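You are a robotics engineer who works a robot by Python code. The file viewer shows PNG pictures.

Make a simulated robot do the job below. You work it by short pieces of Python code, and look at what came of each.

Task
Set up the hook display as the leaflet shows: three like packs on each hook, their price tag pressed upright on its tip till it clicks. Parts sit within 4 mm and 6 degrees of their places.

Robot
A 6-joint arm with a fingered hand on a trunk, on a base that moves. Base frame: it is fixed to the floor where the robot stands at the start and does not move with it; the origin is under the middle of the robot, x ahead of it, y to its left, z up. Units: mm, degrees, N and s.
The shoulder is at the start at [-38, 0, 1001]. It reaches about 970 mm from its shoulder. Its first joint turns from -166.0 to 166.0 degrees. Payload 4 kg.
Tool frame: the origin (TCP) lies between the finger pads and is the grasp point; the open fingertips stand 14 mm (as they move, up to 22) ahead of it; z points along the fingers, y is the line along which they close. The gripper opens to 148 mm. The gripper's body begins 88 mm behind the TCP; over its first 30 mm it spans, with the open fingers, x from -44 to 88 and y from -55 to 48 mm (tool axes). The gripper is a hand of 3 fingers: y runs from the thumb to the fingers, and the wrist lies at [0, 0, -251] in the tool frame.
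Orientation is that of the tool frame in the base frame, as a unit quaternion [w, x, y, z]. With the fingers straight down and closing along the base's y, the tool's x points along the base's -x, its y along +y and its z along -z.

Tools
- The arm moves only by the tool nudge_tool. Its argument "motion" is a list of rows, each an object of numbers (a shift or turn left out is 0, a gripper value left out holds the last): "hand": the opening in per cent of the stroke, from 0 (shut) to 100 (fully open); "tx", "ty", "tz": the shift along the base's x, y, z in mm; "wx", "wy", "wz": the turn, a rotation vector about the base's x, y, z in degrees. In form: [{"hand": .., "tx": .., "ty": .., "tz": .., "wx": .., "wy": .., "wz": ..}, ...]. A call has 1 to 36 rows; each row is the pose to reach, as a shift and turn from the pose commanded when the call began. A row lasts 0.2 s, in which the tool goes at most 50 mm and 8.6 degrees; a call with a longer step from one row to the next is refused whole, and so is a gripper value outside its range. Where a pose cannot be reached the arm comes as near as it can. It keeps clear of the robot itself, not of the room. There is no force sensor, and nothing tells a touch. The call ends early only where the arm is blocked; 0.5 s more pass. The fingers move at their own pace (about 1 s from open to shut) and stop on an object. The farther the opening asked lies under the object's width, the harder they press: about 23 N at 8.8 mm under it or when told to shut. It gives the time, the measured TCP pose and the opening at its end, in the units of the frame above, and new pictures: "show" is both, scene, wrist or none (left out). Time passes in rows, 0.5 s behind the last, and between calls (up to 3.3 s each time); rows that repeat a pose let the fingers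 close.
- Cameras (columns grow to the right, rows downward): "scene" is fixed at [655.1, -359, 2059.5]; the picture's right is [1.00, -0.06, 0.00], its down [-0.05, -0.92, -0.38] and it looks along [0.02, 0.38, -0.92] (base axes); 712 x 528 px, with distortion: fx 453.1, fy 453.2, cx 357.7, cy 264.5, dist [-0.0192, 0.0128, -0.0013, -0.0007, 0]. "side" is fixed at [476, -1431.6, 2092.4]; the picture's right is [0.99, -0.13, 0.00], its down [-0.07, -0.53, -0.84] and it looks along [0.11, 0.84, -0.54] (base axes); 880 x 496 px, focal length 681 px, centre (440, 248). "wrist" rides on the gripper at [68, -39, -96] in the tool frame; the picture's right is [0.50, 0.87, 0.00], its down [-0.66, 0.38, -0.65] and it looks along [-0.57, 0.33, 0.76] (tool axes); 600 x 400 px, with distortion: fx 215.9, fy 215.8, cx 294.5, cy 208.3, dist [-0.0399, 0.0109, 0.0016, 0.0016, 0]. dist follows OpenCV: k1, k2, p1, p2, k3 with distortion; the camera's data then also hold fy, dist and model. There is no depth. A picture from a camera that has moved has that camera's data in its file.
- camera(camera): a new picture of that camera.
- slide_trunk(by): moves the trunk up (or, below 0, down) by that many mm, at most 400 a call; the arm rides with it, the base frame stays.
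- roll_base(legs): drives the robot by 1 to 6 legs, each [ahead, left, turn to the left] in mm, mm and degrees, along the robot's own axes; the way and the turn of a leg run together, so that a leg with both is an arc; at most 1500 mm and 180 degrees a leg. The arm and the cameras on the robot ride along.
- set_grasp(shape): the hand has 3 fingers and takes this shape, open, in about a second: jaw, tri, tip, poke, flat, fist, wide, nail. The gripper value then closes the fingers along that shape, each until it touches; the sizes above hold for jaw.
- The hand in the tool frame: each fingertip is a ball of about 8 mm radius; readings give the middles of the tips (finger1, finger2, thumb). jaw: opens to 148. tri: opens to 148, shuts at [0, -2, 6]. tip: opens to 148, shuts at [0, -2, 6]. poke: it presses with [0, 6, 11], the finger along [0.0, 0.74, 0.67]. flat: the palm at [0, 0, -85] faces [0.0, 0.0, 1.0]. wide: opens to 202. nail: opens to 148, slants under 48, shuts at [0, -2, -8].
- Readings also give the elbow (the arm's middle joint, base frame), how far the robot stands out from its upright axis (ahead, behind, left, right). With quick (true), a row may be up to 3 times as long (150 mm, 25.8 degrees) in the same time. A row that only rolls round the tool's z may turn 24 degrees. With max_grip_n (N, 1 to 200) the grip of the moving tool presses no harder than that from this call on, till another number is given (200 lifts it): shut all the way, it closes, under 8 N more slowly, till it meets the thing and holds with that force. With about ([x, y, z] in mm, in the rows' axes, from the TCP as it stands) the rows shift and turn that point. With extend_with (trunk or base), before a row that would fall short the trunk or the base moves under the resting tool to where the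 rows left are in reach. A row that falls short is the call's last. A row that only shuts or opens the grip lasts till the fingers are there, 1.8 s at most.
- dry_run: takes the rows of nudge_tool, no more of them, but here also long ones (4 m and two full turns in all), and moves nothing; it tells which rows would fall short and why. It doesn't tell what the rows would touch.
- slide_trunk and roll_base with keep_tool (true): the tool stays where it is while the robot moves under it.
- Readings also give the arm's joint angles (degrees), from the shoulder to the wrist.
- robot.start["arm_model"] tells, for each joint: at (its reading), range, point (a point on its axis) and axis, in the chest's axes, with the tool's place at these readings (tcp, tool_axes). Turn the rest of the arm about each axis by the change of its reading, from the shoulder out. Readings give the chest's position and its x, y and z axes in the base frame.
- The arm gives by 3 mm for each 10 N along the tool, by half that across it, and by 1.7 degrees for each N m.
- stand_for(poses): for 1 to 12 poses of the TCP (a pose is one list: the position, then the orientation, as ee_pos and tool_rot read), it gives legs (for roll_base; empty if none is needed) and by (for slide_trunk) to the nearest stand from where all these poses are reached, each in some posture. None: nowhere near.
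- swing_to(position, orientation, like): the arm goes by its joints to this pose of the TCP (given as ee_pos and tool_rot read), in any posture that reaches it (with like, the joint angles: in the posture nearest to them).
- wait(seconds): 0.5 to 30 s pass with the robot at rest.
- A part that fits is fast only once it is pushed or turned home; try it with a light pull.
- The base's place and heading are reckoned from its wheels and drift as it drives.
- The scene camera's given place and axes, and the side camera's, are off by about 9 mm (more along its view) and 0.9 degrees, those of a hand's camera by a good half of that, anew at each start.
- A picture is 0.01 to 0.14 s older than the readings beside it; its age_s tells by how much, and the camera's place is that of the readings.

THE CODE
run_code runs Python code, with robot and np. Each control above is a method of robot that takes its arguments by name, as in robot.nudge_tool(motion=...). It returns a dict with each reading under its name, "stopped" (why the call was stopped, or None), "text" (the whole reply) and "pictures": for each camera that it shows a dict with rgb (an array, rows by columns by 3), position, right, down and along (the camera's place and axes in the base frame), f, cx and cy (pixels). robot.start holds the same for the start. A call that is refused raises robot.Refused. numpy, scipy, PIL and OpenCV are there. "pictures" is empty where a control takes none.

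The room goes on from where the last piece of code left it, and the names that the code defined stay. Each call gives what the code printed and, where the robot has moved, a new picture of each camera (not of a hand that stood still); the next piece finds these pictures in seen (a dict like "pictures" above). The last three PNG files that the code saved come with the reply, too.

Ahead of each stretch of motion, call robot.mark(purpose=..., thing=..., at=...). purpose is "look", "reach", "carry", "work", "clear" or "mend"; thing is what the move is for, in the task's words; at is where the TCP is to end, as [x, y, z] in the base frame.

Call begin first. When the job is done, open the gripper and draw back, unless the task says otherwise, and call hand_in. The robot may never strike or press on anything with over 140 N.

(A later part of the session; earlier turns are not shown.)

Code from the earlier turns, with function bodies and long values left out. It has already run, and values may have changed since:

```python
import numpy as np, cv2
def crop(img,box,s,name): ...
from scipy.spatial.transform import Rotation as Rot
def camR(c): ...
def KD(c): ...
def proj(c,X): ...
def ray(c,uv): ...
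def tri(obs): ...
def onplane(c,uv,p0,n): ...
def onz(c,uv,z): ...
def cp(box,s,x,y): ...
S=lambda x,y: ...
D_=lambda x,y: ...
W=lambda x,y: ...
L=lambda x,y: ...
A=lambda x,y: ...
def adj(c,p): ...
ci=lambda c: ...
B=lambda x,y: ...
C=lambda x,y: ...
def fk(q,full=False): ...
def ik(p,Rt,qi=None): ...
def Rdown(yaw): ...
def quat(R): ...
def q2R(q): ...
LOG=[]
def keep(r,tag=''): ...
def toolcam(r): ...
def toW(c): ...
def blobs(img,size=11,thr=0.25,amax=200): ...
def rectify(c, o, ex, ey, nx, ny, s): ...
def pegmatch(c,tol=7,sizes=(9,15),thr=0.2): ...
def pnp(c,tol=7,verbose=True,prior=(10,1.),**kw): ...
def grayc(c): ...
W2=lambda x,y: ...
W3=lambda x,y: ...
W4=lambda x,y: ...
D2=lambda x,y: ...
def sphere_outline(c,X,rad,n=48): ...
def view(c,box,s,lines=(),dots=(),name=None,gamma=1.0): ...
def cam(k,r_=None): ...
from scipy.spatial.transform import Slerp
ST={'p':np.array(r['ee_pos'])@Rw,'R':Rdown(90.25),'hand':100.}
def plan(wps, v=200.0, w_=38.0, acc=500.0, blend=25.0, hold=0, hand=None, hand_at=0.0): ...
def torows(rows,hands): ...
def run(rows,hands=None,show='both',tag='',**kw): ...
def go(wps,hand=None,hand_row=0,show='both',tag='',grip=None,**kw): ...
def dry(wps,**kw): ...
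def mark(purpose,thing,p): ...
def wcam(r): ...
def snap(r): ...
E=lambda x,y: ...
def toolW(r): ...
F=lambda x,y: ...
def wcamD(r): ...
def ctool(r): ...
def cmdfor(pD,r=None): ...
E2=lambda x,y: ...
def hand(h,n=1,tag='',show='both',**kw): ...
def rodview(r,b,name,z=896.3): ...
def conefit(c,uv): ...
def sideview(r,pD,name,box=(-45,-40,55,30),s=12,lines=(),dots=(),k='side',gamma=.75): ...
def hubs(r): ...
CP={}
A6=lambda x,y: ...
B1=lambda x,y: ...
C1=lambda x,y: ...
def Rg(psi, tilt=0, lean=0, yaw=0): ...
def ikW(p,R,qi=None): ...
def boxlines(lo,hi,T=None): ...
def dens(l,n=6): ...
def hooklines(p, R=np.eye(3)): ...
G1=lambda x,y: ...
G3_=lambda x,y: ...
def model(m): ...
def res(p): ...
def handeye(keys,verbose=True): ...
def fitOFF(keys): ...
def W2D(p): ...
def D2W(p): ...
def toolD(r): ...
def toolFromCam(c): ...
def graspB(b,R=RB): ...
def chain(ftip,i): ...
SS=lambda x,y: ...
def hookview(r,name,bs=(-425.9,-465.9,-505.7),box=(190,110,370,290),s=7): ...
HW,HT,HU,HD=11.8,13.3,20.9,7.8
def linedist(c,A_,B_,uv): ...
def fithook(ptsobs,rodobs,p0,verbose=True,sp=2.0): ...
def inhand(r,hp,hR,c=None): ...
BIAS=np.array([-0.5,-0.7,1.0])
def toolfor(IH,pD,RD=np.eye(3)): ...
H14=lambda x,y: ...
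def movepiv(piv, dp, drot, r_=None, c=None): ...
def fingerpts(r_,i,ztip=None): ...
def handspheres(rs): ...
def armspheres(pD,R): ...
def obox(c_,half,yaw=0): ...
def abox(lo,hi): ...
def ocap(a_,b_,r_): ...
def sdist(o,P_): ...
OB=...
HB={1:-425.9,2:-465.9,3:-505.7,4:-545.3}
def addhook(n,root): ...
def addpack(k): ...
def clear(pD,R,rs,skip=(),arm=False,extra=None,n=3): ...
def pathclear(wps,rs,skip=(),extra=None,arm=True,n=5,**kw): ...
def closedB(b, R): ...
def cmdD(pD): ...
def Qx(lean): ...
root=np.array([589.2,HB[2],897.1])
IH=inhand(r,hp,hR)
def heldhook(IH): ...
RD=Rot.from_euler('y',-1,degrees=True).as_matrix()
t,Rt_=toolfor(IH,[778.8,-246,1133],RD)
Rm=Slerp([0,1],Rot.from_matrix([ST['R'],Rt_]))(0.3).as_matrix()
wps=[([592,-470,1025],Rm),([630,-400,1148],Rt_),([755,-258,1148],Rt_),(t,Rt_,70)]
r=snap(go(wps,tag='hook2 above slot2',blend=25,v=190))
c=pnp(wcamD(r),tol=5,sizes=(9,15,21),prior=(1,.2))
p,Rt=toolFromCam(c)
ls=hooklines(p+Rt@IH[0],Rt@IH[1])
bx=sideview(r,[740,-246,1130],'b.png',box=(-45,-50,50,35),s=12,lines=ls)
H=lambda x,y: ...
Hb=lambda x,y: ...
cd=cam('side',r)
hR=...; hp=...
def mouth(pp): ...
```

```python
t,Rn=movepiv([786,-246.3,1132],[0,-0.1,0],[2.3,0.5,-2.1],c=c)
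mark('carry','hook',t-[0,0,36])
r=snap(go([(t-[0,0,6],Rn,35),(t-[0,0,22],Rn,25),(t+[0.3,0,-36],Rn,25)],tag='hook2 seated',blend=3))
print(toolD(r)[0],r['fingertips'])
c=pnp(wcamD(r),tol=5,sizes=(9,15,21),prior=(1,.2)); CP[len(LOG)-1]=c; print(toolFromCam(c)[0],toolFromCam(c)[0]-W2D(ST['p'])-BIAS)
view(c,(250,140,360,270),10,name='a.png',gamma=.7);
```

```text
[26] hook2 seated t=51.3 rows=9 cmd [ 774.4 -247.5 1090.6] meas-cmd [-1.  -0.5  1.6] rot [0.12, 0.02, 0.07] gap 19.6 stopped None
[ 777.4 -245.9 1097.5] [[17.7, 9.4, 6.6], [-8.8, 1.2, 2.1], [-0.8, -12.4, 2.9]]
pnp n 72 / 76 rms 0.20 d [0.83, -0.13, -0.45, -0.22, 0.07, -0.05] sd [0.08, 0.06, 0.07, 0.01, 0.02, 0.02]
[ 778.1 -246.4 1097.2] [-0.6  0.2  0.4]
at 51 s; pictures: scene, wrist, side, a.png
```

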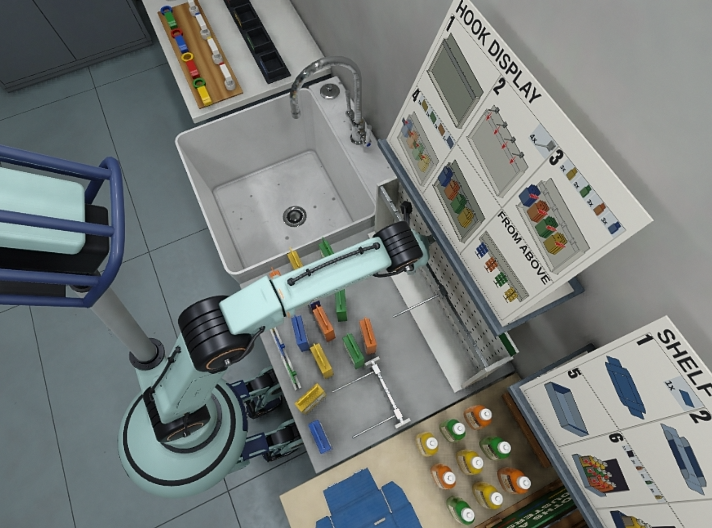

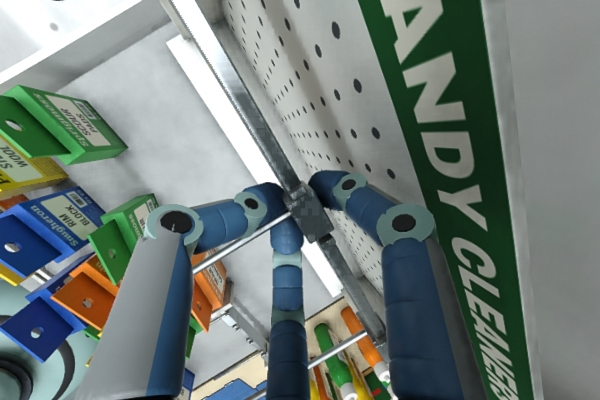

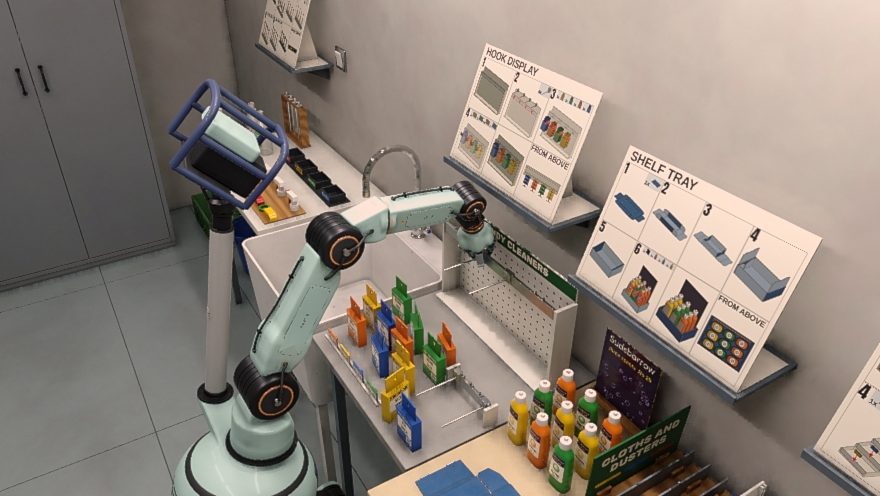

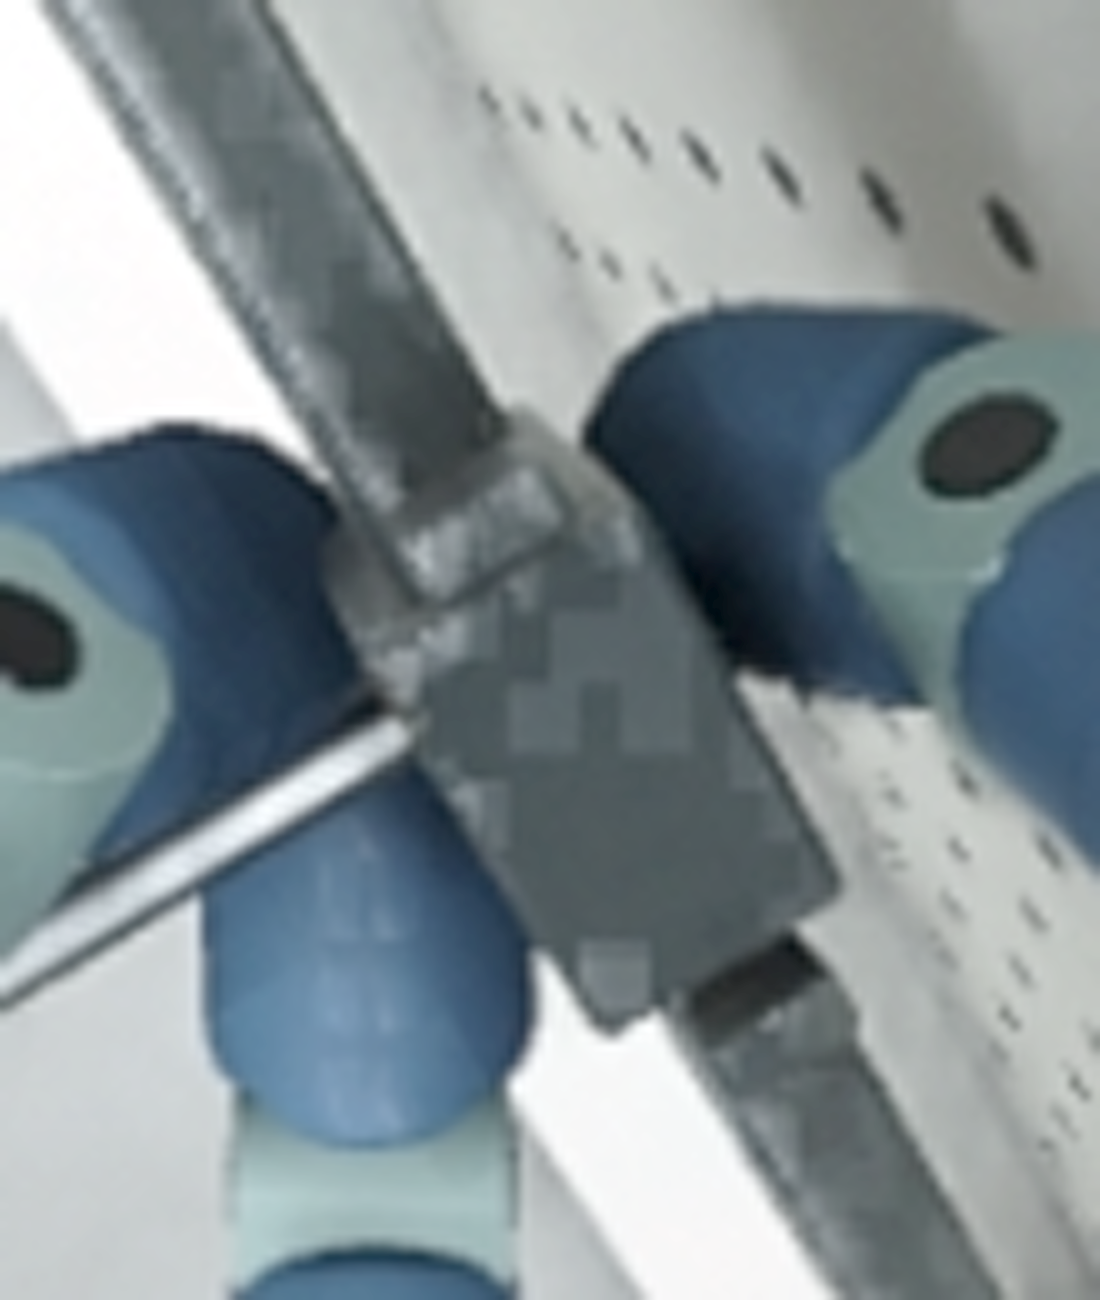

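```python
addhook('D2',[779.5,-246,1097.3])
def Rzt(a): return Rot.from_euler('z',a,degrees=True).as_matrix()
def outerpose(psi,lean,root,off,tw,sh,tilt=24):
    return root+Qx(lean)@np.array(off,float)+[0,sh,0], Rg(psi,tilt,lean)@Rzt(tw)
root1=np.array([589.6,HB[1],897.1])
for lean in (-40,-50):
  for rr,off in ((24.5,[-1,0,4]),(19,[-1.8,0,1.7]),(14,[-2.5,0,-.6])):
    print('lean',lean,'r',rr)
    for tw in (0,-8,-16,-24):
        o=[]
        for sh in (0,-3,-6,-9):
            p_,R_=outerpose(-60,lean,root1,off,tw,sh); cl={k:(d,n_) for d,k,n_ in clear(p_,R_,[max(rr,21),rr,rr],n=40)}
            C_=p_+R_@fingerpts(max(rr,21),0)[0][0]-root1
            o.append('e%5.1f s%5.1f r%5.1f R%5.1f C%5.1f'%(cl['endL'][0],cl['sadS1'][0],cl['rodS1'][0],cl['srail'][0],C_[1]))
        print('  tw',tw,' | '.join(o))
```

```text
lean -40 r 24.5
  tw 0 e -8.8 s  2.5 r 11.8 R  5.1 C -5.5 | e -5.8 s  2.5 r  9.2 R  5.1 C -8.5 | e -2.8 s  1.4 r  6.6 R  5.1 C-11.5 | e  0.2 s  1.1 r  4.1 R  5.1 C-14.5
  tw -8 e -8.1 s  2.3 r 10.5 R  4.9 C -2.8 | e -5.1 s  2.3 r  7.7 R  4.9 C -5.8 | e -2.1 s  2.3 r  4.9 R  4.9 C -8.8 | e  0.9 s  2.3 r  2.3 R  4.9 C-11.8
  tw -16 e -6.6 s  1.7 r  8.6 R  3.8 C -0.0 | e -3.9 s  1.7 r  5.8 R  3.8 C -3.0 | e -0.9 s  1.7 r  3.0 R  3.8 C -6.0 | e  2.1 s  1.7 r  0.3 R  3.8 C -9.0
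  tw -24 e -4.2 s  0.6 r  6.1 R  1.5 C  2.7 | e -1.8 s  0.6 r  3.4 R  1.5 C -0.3 | e  1.0 s  0.6 r  0.7 R  1.5 C -3.3 | e  3.8 s  0.6 r -2.0 R  1.5 C -6.3
lean -40 r 19
  tw 0 e -5.4 s -1.6 r  7.5 R  1.0 C -3.2 | e -2.4 s -1.6 r  4.7 R  1.0 C -6.2 | e  0.6 s -1.6 r  2.0 R  1.0 C -9.2 | e  3.6 s -1.6 r -0.7 R  1.0 C-12.2
  tw -8 e -4.8 s -1.8 r  6.6 R  0.8 C -0.9 | e -1.8 s -1.8 r  3.7 R  0.8 C -3.9 | e  1.2 s -1.8 r  0.8 R  0.8 C -6.9 | e  4.2 s -1.8 r -2.0 R  0.8 C -9.9
  tw -16 e -4.0 s -2.3 r  5.1 R  0.3 C  1.4 | e -1.0 s -2.3 r  2.3 R  0.3 C -1.6 | e  2.0 s -2.3 r -0.5 R  0.3 C -4.6 | e  5.0 s -2.3 r -3.4 R  0.3 C -7.6
  tw -24 e -2.9 s -3.3 r  3.2 R -0.7 C  3.8 | e  0.1 s -3.3 r  0.5 R -0.7 C  0.8 | e  3.1 s -3.3 r -2.4 R -0.7 C -2.2 | e  6.1 s -3.3 r -5.1 R -0.7 C -5.2
lean -40 r 14
  tw 0 e -2.2 s -2.3 r  3.6 R  0.3 C -1.8 | e  0.8 s -2.3 r  0.7 R  0.3 C -4.8 | e  3.8 s -2.3 r -2.2 R  0.3 C -7.8 | e  6.8 s -2.3 r -5.0 R  0.3 C-10.8
  tw -8 e -1.7 s -2.5 r  3.0 R  0.1 C  0.5 | e  1.3 s -2.5 r  0.0 R  0.1 C -2.5 | e  4.3 s -2.5 r -2.9 R  0.1 C -5.5 | e  7.3 s -2.5 r -5.8 R  0.1 C -8.5
  tw -16 e -1.0 s -3.0 r  2.0 R -0.4 C  2.9 | e  2.0 s -3.0 r -0.9 R -0.4 C -0.1 | e  5.0 s -3.0 r -3.8 R -0.4 C -3.1 | e  8.0 s -3.0 r -6.7 R -0.4 C -6.1
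  tw -24 e -0.2 s -4.0 r  0.5 R -1.4 C  5.3 | e  2.8 s -4.0 r -2.2 R -1.4 C  2.3 | e  5.8 s -4.0 r -5.1 R -1.4 C -0.7 | e  8.8 s -4.0 r -8.0 R -1.4 C -3.7
lean -50 r 24.5
  tw 0 e -7.0 s  2.5 r 11.8 R  5.1 C -6.5 | e -4.0 s  1.7 r  9.5 R  5.1 C -9.5 | e -1.0 s  1.1 r  7.2 R  5.1 C-12.5 | e  2.0 s  1.1 r  5.2 R  5.1 C-15.5
  tw -8 e -6.6 s  2.3 r 10.5 R  4.9 C -4.2 | e -3.6 s  2.3 r  7.9 R  4.9 C -7.2 | e -0.6 s  2.3 r  5.5 R  4.9 C-10.2 | e  2.4 s  2.4 r  3.3 R  4.9 C-13.2
  tw -16 e -5.7 s  1.7 r  8.6 R  4.3 C -1.9 | e -2.9 s  1.7 r  6.1 R  4.3 C -4.9 | e  0.1 s  1.7 r  3.5 R  4.3 C -7.9 | e  3.1 s  1.7 r  1.1 R  4.3 C-10.9
  tw -24 e -3.8 s  0.6 r  6.1 R  3.2 C  0.6 | e -1.3 s  0.6 r  3.7 R  3.2 C -2.4 | e  1.5 s  0.6 r  1.2 R  3.2 C -5.4 | e  4.4 s  0.6 r -1.2 R  3.2 C -8.4
lean -50 r 19
  tw 0 e -4.2 s -1.6 r  7.5 R  1.0 C -3.9 | e -1.2 s -1.6 r  4.9 R  1.0 C -6.9 | e  1.8 s -1.6 r  2.5 R  1.0 C -9.9 | e  4.8 s -1.5 r  0.4 R  1.0 C-12.9
  tw -8 e -4.0 s -1.8 r  6.6 R  0.8 C -1.9 | e -1.0 s -1.8 r  3.9 R  0.8 C -4.9 | e  2.0 s -1.8 r  1.3 R  0.8 C -7.9 | e  5.0 s -1.8 r -1.0 R  0.8 C-10.9
  tw -16 e -3.4 s -2.3 r  5.1 R  0.3 C  0.1 | e -0.4 s -2.3 r  2.6 R  0.3 C -2.9 | e  2.6 s -2.3 r -0.1 R  0.3 C -5.9 | e  5.6 s -2.3 r -2.7 R  0.3 C -8.9
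  tw -24 e -2.7 s -3.3 r  3.2 R -0.7 C  2.2 | e  0.3 s -3.3 r  0.7 R -0.7 C -0.8 | e  3.3 s -3.3 r -1.9 R -0.7 C -3.8 | e  6.3 s -3.3 r -4.4 R -0.7 C -6.8
lean -50 r 14
  tw 0 e -1.4 s -2.3 r  3.6 R  0.3 C -2.1 | e  1.6 s -2.3 r  0.9 R  0.3 C -5.1 | e  4.6 s -2.3 r -1.7 R  0.3 C -8.1 | e  7.6 s -2.3 r -3.9 R  0.3 C-11.1
  tw -8 e -1.2 s -2.5 r  3.0 R  0.1 C -0.1 | e  1.8 s -2.5 r  0.2 R  0.1 C -3.1 | e  4.8 s -2.5 r -2.6 R  0.1 C -6.1 | e  7.8 s -2.5 r -5.0 R  0.1 C -9.1
  tw -16 e -0.8 s -3.0 r  2.0 R -0.4 C  1.9 | e  2.2 s -3.0 r -0.7 R -0.4 C -1.1 | e  5.2 s -3.0 r -3.5 R -0.4 C -4.1 | e  8.2 s -3.0 r -6.2 R -0.4 C -7.1
  tw -24 e -0.2 s -4.0 r  0.6 R -1.4 C  4.0 | e  2.8 s -4.0 r -2.0 R -1.4 C  1.0 | e  5.8 s -4.0 r -4.7 R -1.4 C -2.0 | e  8.8 s -4.0 r -7.3 R -1.4 C -5.0
at 51 s; pictures: none, as the robot has not moved
```

```python
def release_rows(wps,open_=23,pre=((0,0,-0.6),(0.5,0,-0.6),(1.2,0,-0.6)),**kw):
    p0=ST['p'].copy(); R0=ST['R'].copy(); rows=[(p0+d,R0) for d in pre]
    ST['p']=rows[-1][0]; rows2=plan(wps,**kw); ST['p']=p0
    return rows+rows2,[None,open_]+[None]*(len(rows)+len(rows2)-2)
LEAN1=-48
k0=outerpose(-60,LEAN1,root1,[-1,0,4],-14,-8); Q=Qx(LEAN1)
pre=k0[0]+Q@[1.5,0,32]
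p0=ST['p'].copy(); R0=ST['R'].copy(); sl=Slerp([0,1],Rot.from_matrix([R0,k0[1]]))
up=p0+[1.2,0,0]+Qx(-10)@[0,0,42]
wps=[(up,R0,110),(cmdD([690,-330,1165]),sl(.3).as_matrix()),(cmdD([600,-440,1100]),sl(.75).as_matrix()),(cmdD(pre+[0,-12,35]),k0[1]),(cmdD(pre),k0[1],90)]
print(pathclear(wps,25,blend=25,n=7)); print(dry(wps))
sv=(ST['p'],ST['R']); ST['p'],ST['R']=cmdD(pre),k0[1]; print(pathclear([(cmdD(k0[0]),k0[1],20)],25,n=5)); ST['p'],ST['R']=sv
print(armspheres(k0[0],k0[1])[3:],armspheres(np.array([778,-126,1133.]),Rg(-60,23,LEAN1,7))[3:],clear(np.array([778,-126,1097.]),Rg(-60,23,LEAN1,7),[20,10,10],arm=True,n=5))
```

```text
([(-1.1, 'srail', 'f2', 14), (2.7, 'sadD2', 'f1', 1), (3.2, 'rail', 'f2', 0), (6.7, 'sadS1', 'th', 15), (10.1, 'rodD2', 'th', 0), (11.5, 'shelf', 'roll', 1), (12.3, 'panel', 'f1', 0)], 16)
every row is in reach
fingertips at the last pose, as now bent (base frame): [[739.0, -184.0, 922.0], [719.0, -197.0, 908.0], [712.0, -187.0, 918.0]]
([(-1.0, 'srail', 'f2', 0), (1.3, 'endL', 'th', 8), (2.3, 'sadS1', 'f1', 8), (2.4, 'rodS1', 'th', 7), (10.0, 'table', 'f2', 8)], 9)
(array([ 41.1,  20.8,   0. , 115.7,  65.1,  70.1, -28.5]), np.float64(2.2503570148293123e-13)) (array([-1.5, 17.1,  0. , 73. , 52.7, 63.7, 46.7]), np.float64(3.446871788019002e-12)) [(-0.0, 'rail', 'f2'), (12.3, 'panel', 'f1'), (20.3, 'shelf', 'wrist'), (21.4, 'sadD2', 'palm'), (25.0, 'rodD2', 'palm')]
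at 51 s; pictures: scene, wrist, side
```

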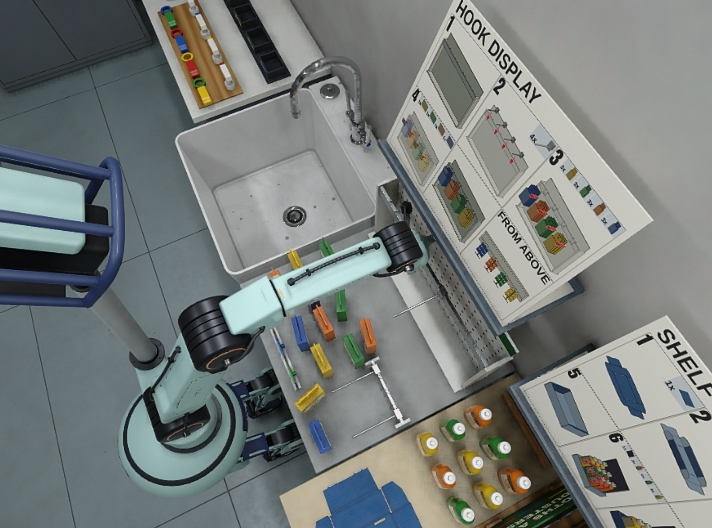

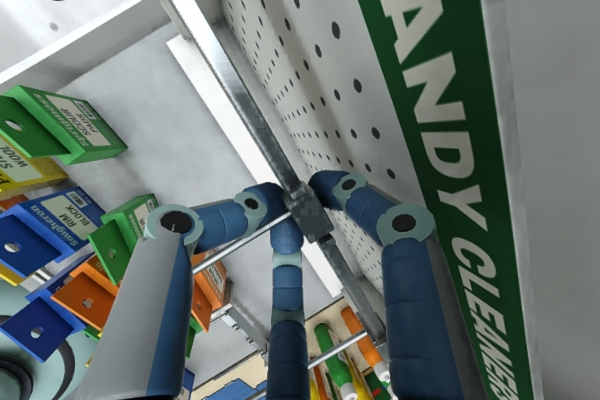

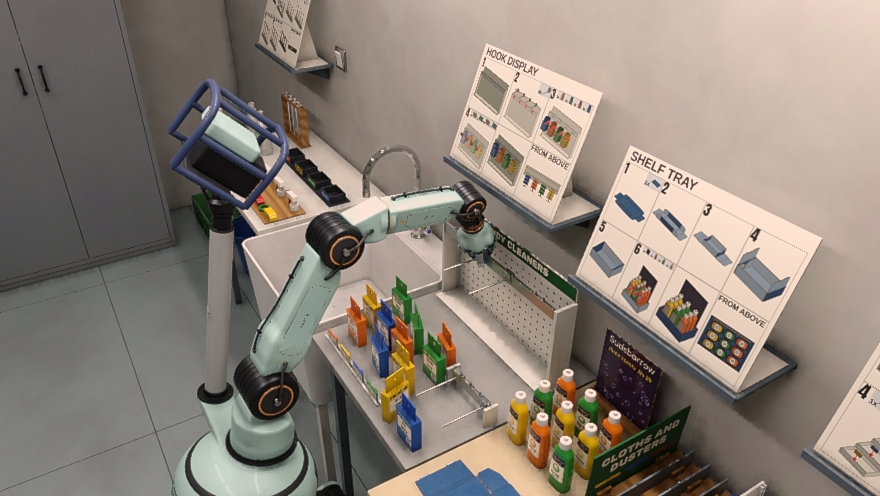

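```python
pre=k0[0]+Q@[-2,0,30]
wps=[(up,R0,110),(cmdD([690,-330,1165]),sl(.3).as_matrix()),(cmdD([595,-440,1100]),sl(.75).as_matrix()),(cmdD(pre+[-2,-12,35]),k0[1]),(cmdD(pre),k0[1],90)]
pc_=pathclear(wps,25,blend=22,n=5); print(pc_)
sv=(ST['p'],ST['R']); ST['p'],ST['R']=cmdD(pre),k0[1]; print(pathclear([(cmdD(k0[0]),k0[1],20)],25,n=5)); ST['p'],ST['R']=sv
assert pc_[0][0][0]>1
mark('clear','hook',up)
rows,hs=release_rows([wps[0]])
rows,hs=release_rows(wps,blend=22)
mark('reach','hook',cmdD(k0[0]))
r=snap(run(rows,hs,tag='before hook1'))
print(toolD(r)[0]-pre,r['fingertips'])
hookview(r,'a.png',bs=(HB[1],),box=(170,70,390,290),s=6)
bx=sideview(r,[720,-300,1100],'b.png',box=(-50,-50,50,45),s=11,lines=hooklines([779.5,-246,1097.3])+hooklines([779.5,-366,1097.3]))
```

```text
([(2.5, 'srail', 'f2', 15), (3.0, 'sadD2', 'f1', 0), (3.2, 'rail', 'f2', 0), (9.1, 'sadS1', 'th', 15), (10.1, 'rodD2', 'th', 0)], 16)
([(1.3, 'endL', 'th', 7), (1.6, 'srail', 'f2', 3), (2.1, 'sadS1', 'f1', 6), (2.4, 'rodS1', 'th', 6), (10.0, 'table', 'f2', 7)], 8)
[27] before hook1 t=56.2 rows=19 cmd [ 583.1 -460.8  913.7] meas-cmd [-1.2 -0.8  0.5] rot [-0.1, -0.05, -0.14] gap 33.3 stopped None
[-1.3  0.3  0.1] [[22.3, 12.2, 5.9], [-21.8, 12.6, 5.8], [-0.3, -25.0, 6.0]]
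tips D [[610.1, -457.9, 928.0], [581.3, -468.9, 896.5], [571.8, -437.5, 924.7]]
at 56 s; pictures: scene, wrist, side, a.png, b.png
```

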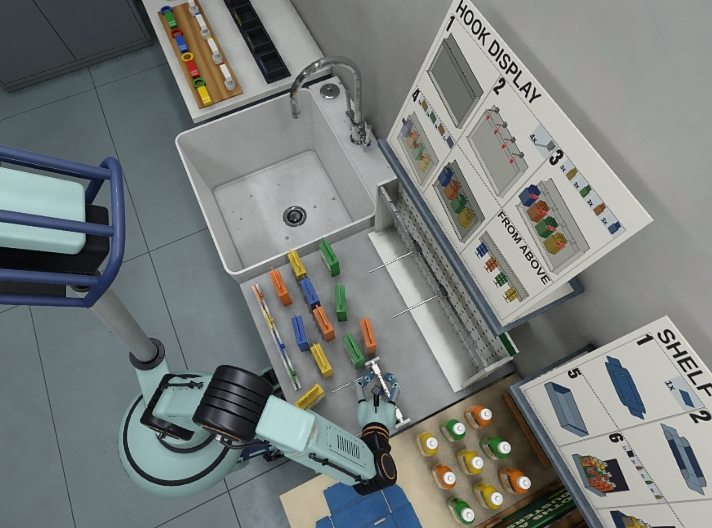

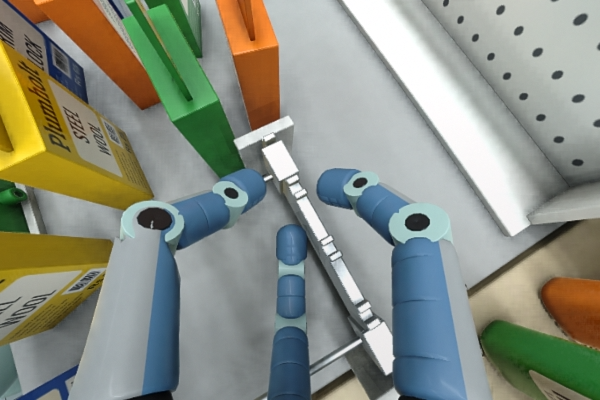

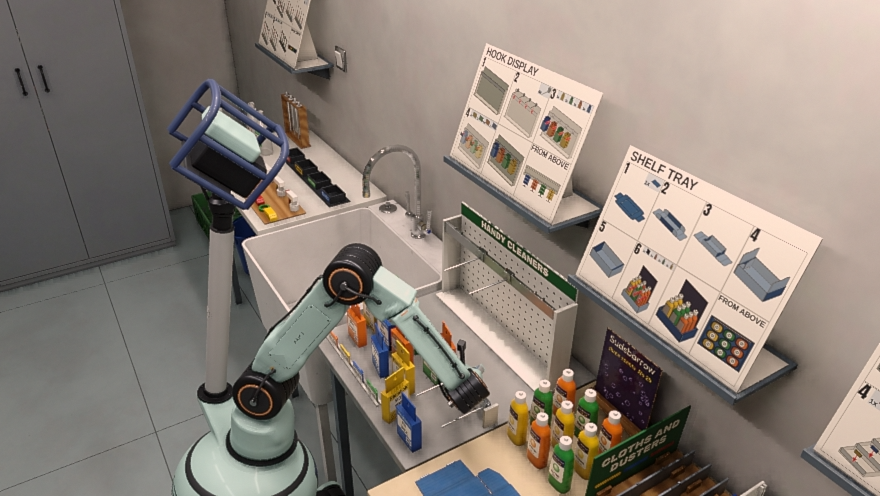

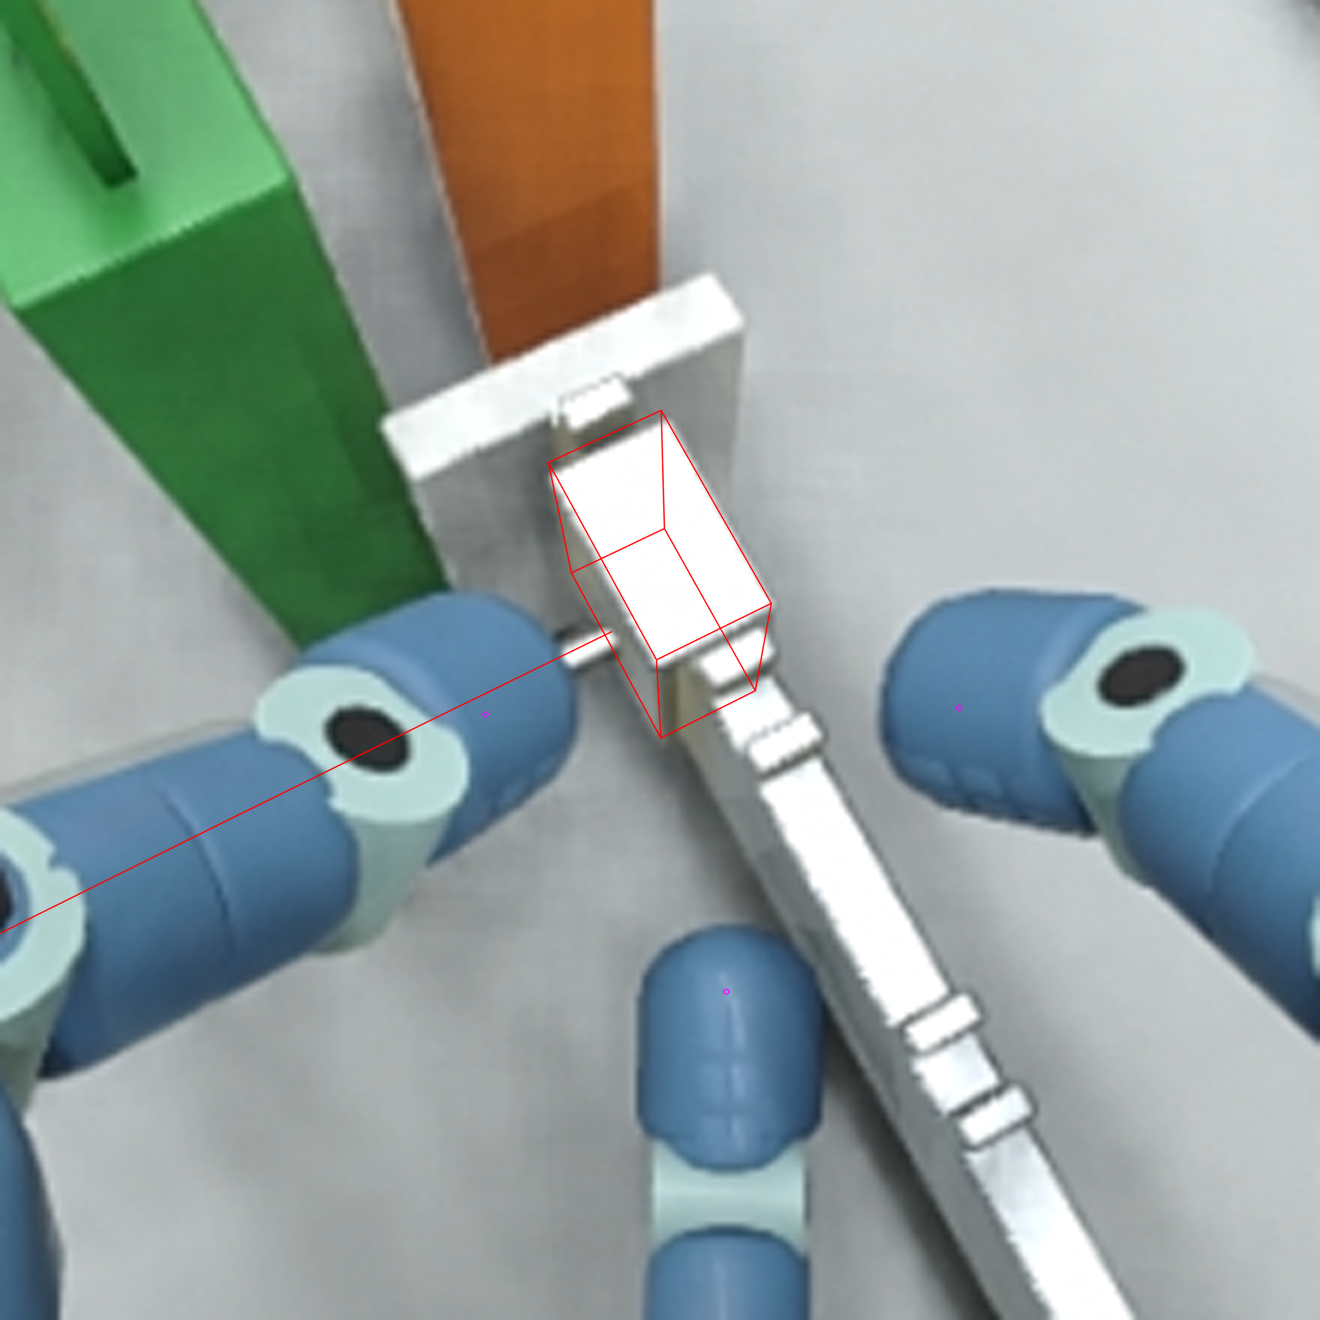

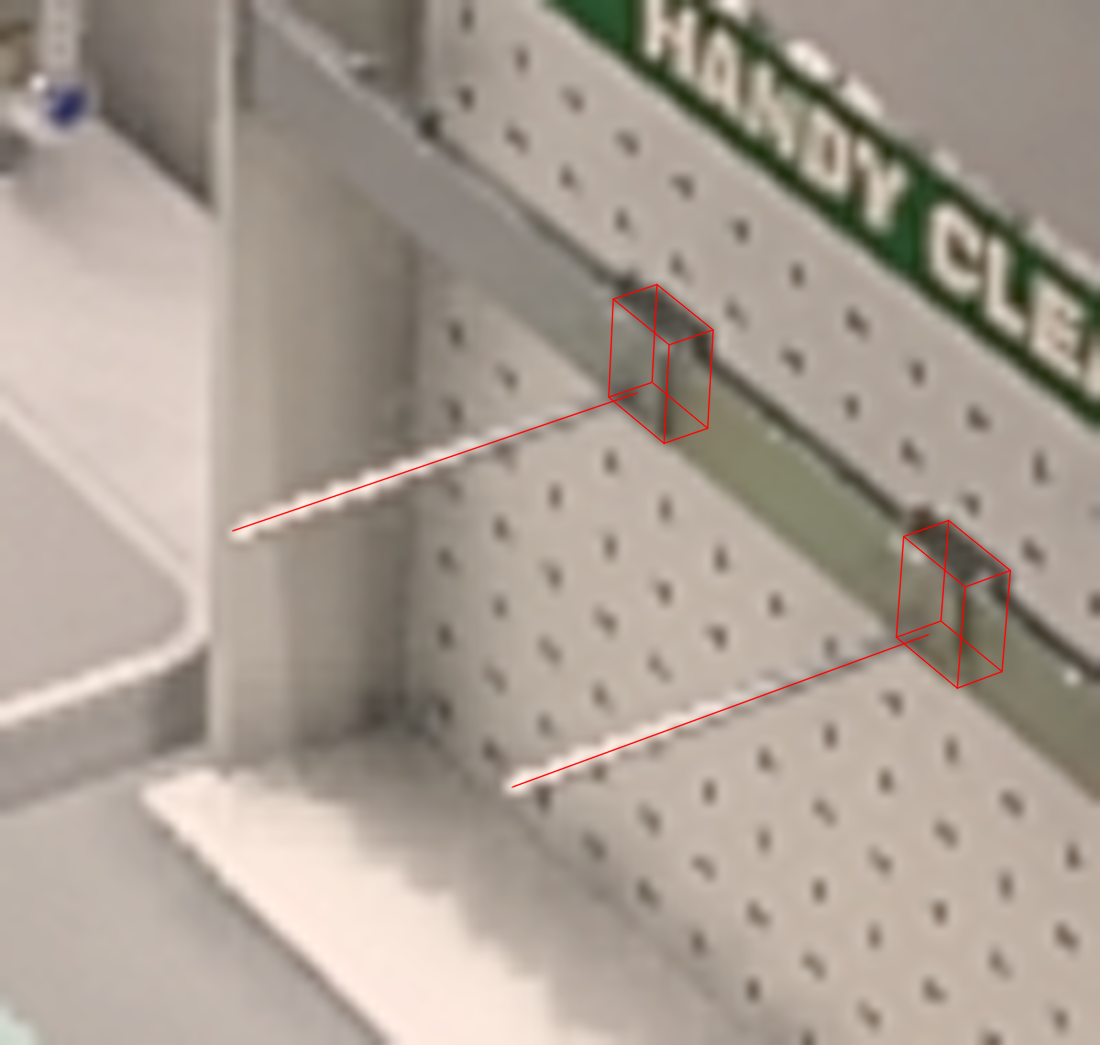

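```python
c=pnp(wcamD(r),tol=5,sizes=(11,17),prior=(1,.15)); CP[len(LOG)-1]=c
err=toolFromCam(c)[0]-pre; print('err',err)
adjv=-0.7*err
cm=lambda k:(cmdD(k[0]+adjv),k[1])
k1=outerpose(-60,LEAN1,root1,[-1.8,0,2.0],-8,-5); k2=outerpose(-60,LEAN1,root1,[-2.5,0,-.3],-3,-2)
rows=plan([(*cm(k0),45)]); n0=len(rows)
rows+= [cm(k1),cm(k2),cm(k2)]
r=snap(run(rows,[None]*n0+[19,13,None],tag='half close hook1'))
print(toolD(r)[0]-k2[0],r['fingertips'])
hookview(r,'a.png',bs=(HB[1],))
```

```text
pnp n 14 / 14 rms 0.12 d [0.34, 0.78, -0.41, -0.06, 0.05, 0.01] sd [0.39, 0.6, 0.52, 0.06, 0.11, 0.1]
err [-1.   1.  -0.4]
[28] half close hook1 t=58.1 rows=7 cmd [ 584.2 -429.9  891. ] meas-cmd [ 0.4 -2.4  1.8] rot [0.15, 0.03, 0.21] gap 23.1 stopped None
[ 1.3 -1.3  0.7] [[17.0, 9.9, 5.3], [-9.9, 3.0, 0.5], [-0.5, -12.8, 3.2]]
tips D [[608.6, -430.7, 900.4], [582.6, -431.9, 889.6], [583.0, -417.6, 901.4]]
at 58 s; pictures: scene, wrist, side, a.png
```

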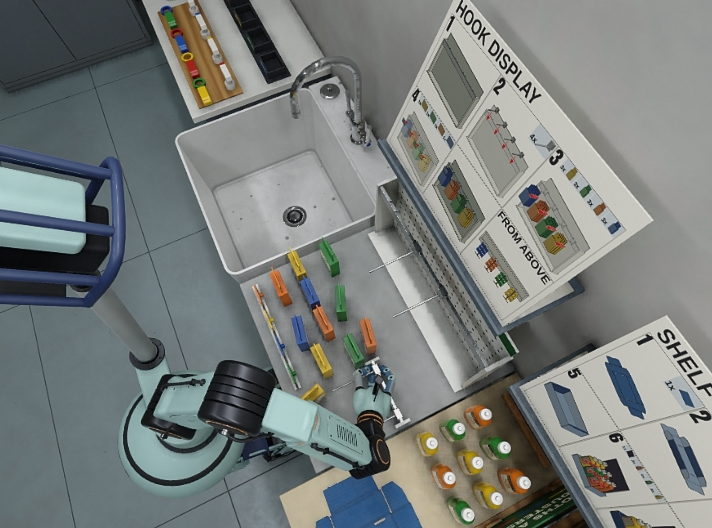

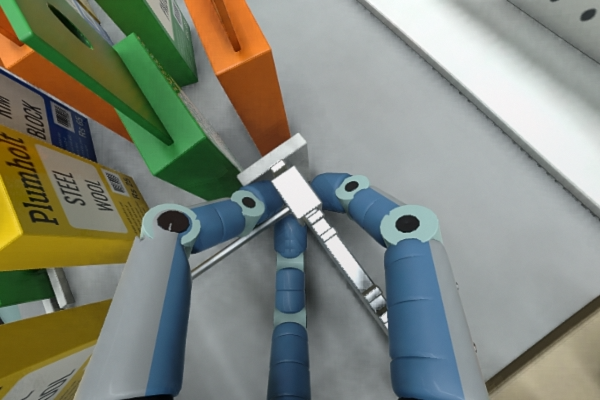

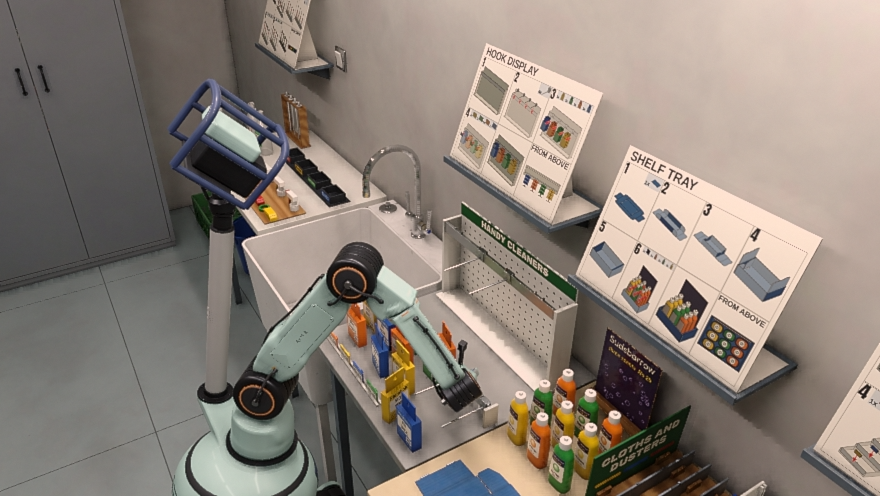

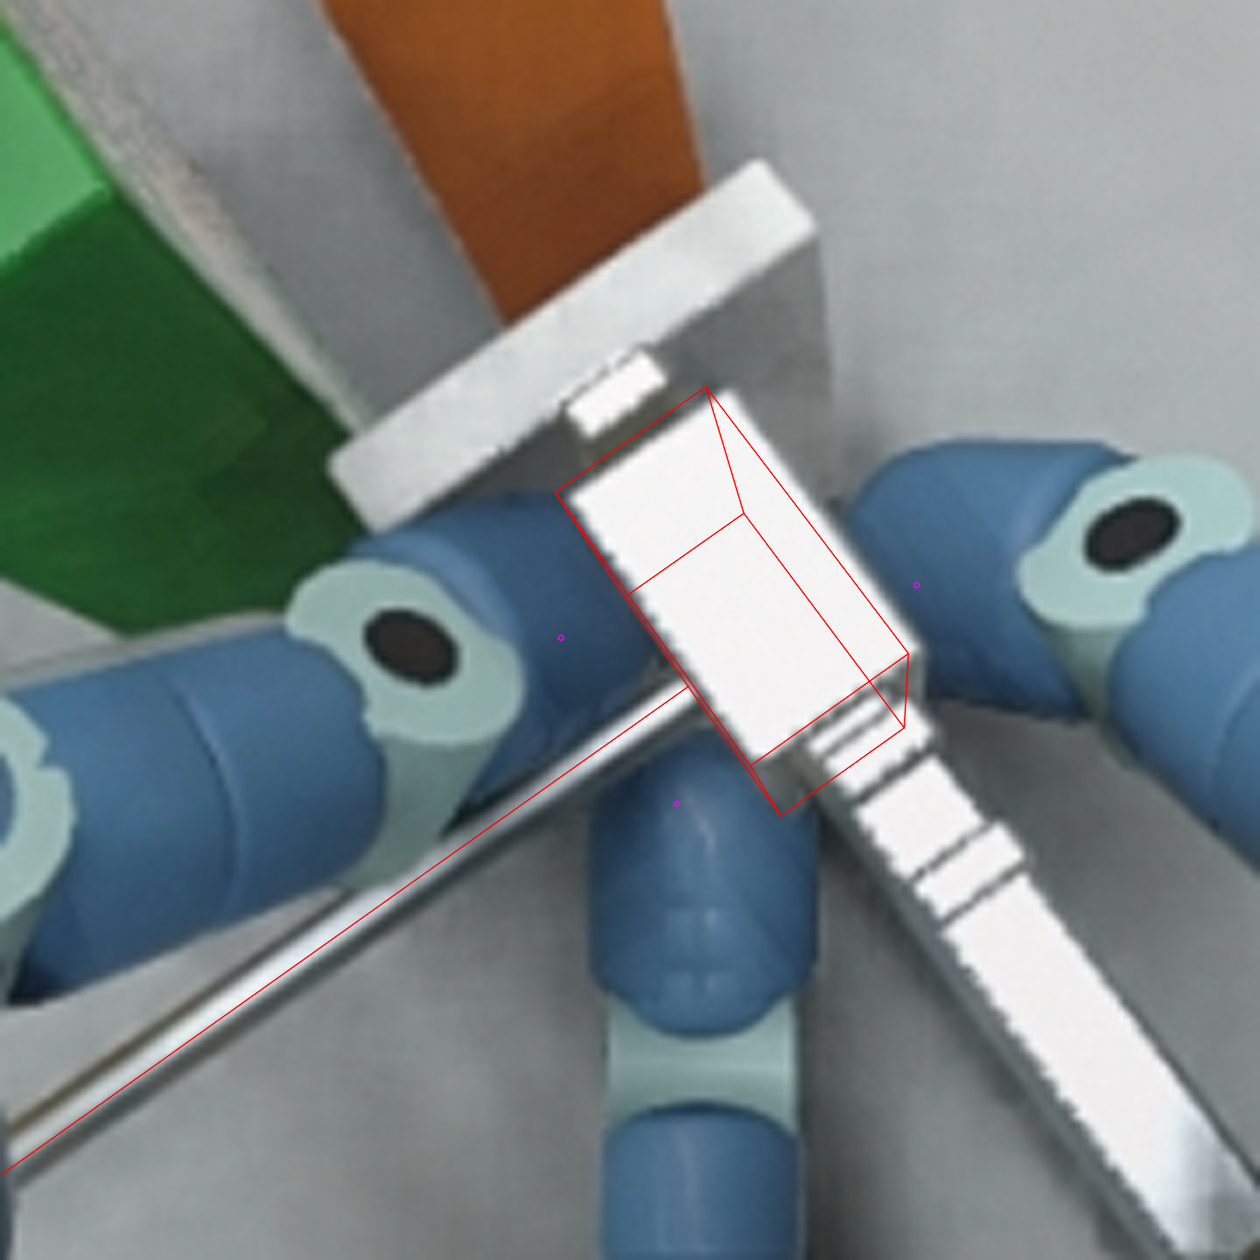

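```python
p3,R3=outerpose(-60,-48,root1,[-1.4,0,-0.8],0,-0.5)
print(cmdD(p3)-ST['p'], np.degrees(Rot.from_matrix(R3@ST['R'].T).as_rotvec()))
print([ (l['tag'] if 'tag' in l else None) for l in LOG])
mark('reach','hook',cmdD(p3))
r=run([(cmdD(p3),R3),(cmdD(p3),R3),(cmdD(p3),R3)],[None,0,None],tag='shut1',max_grip_n=14)
hookview(r,'a.png',bs=(-425.9,))
snap(r); sideview(r,root1,'b.png')
```

```text
[ 0.4  2.5 -0.6] [ 1.2  2.  -1.8]
['drive', 'above hook4', 'at hook4', 'grip hook4', 'regrip open', 'grip hook4', 'regrip open', 'grip hook4', 'squeeze hook4', 'lift a bit', 'above hook3', 'at hook3', 'half close hook3', 'grip hook3', 'lift hook3', 'hook3 above slot3', 'hook3 engaging', 'hook3 seated', 'released hook3', 'at hook2', 'grip hook2', 'reopen hook2', 'half close hook2', 'grip hook2', 'lift hook2', 'hook2 above slot2', 'hook2 seated', 'before hook1', 'half close hook1']
[29] shut1 t=59.4 rows=3 cmd [ 584.5 -427.4  890.4] meas-cmd [-0.1 -1.8  1.4] rot [-0.01, 0.01, -0.04] gap 23.6 stopped None
tips D [[608.6, -430.4, 900.6], [583.4, -430.2, 889.7], [584.1, -417.2, 902.7]]
at 59 s; pictures: scene, wrist, side, a.png, b.png
```

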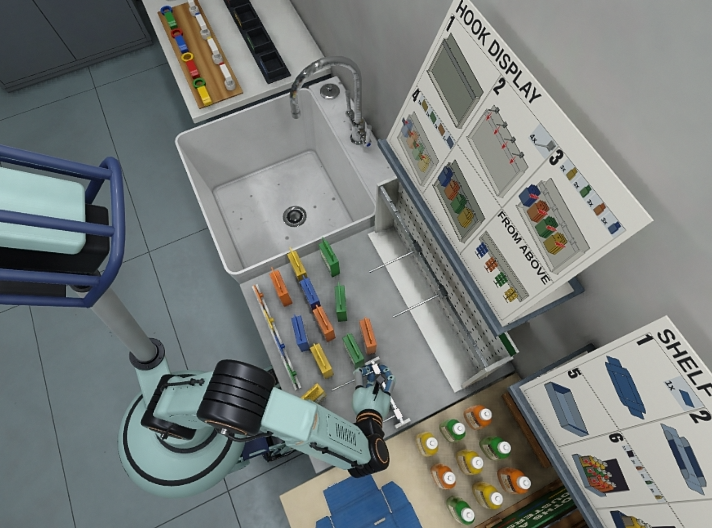

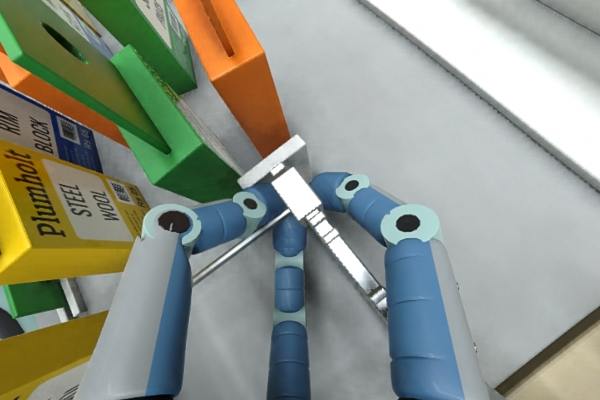

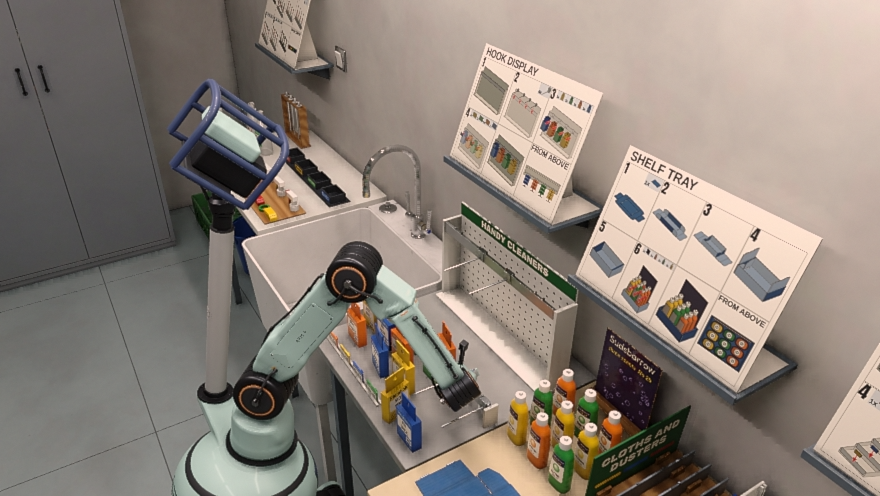

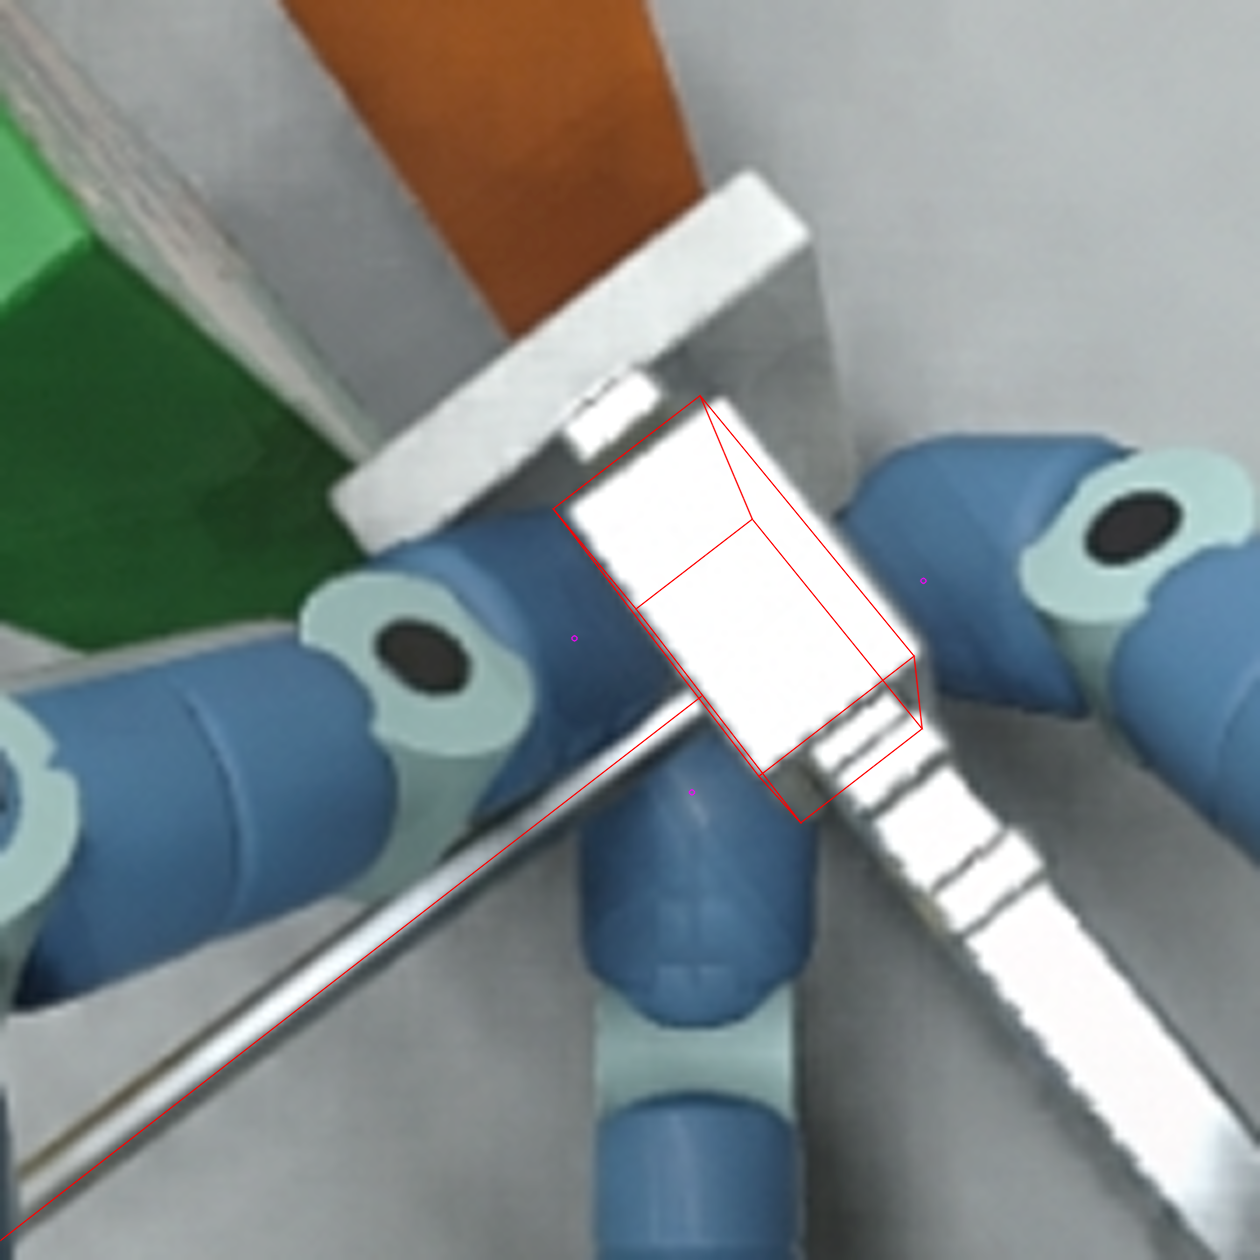

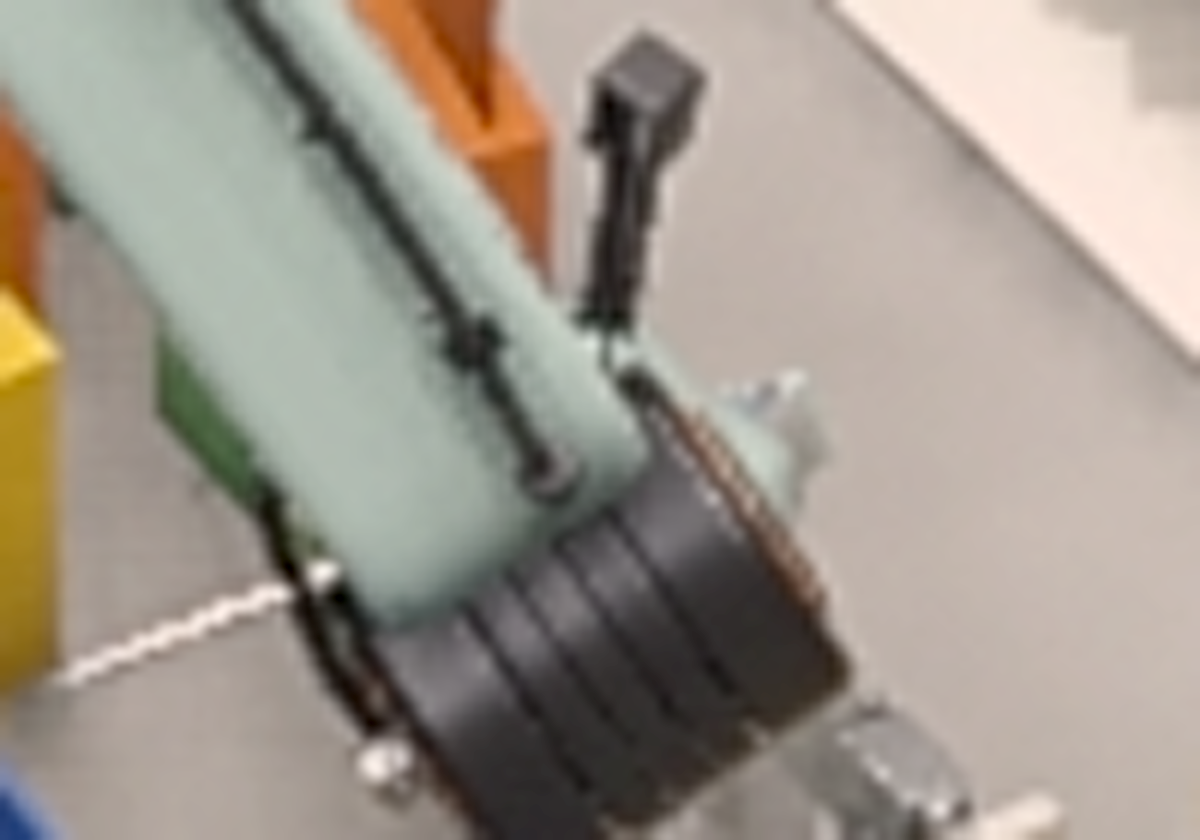

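```python
p0=ST['p'].copy()
wps=[(p0+[0,-0.7,6],None,25),(p0+[0,-1,46],None,90)]
print(pathclear(wps,[19,19,19],skip=('sadS1','rodS1','srail')))
mark('carry','hook',wps[-1][0])
r=go(wps,tag='lift hook1',blend=3)
snap(r)
hookview(r,'a.png',bs=())
bx=sideview(r,root1+[-60,0,45],'b.png',box=(-45,-35,55,35)); print(bx)
```

```text
([(-5.7, 'endL', 'th', 0), (7.8, 'bodyG3', 'th', 0), (13.0, 'table', 'f2', 0), (17.9, 'tabG3', 'th', 3), (29.5, 'rodS4', 'palm', 0)], 5)
[30] lift hook1 t=60.8 rows=5 cmd [ 584.5 -428.4  936.4] meas-cmd [-0.5 -0.9  2.4] rot [-0.08, -0.06, -0.2] gap 22.8 stopped None
tips D [[606.6, -428.9, 946.4], [583.0, -428.8, 935.7], [583.4, -416.2, 949.5]]
(390, 337, 490, 407)
at 61 s; pictures: scene, wrist, side, a.png, b.png
```

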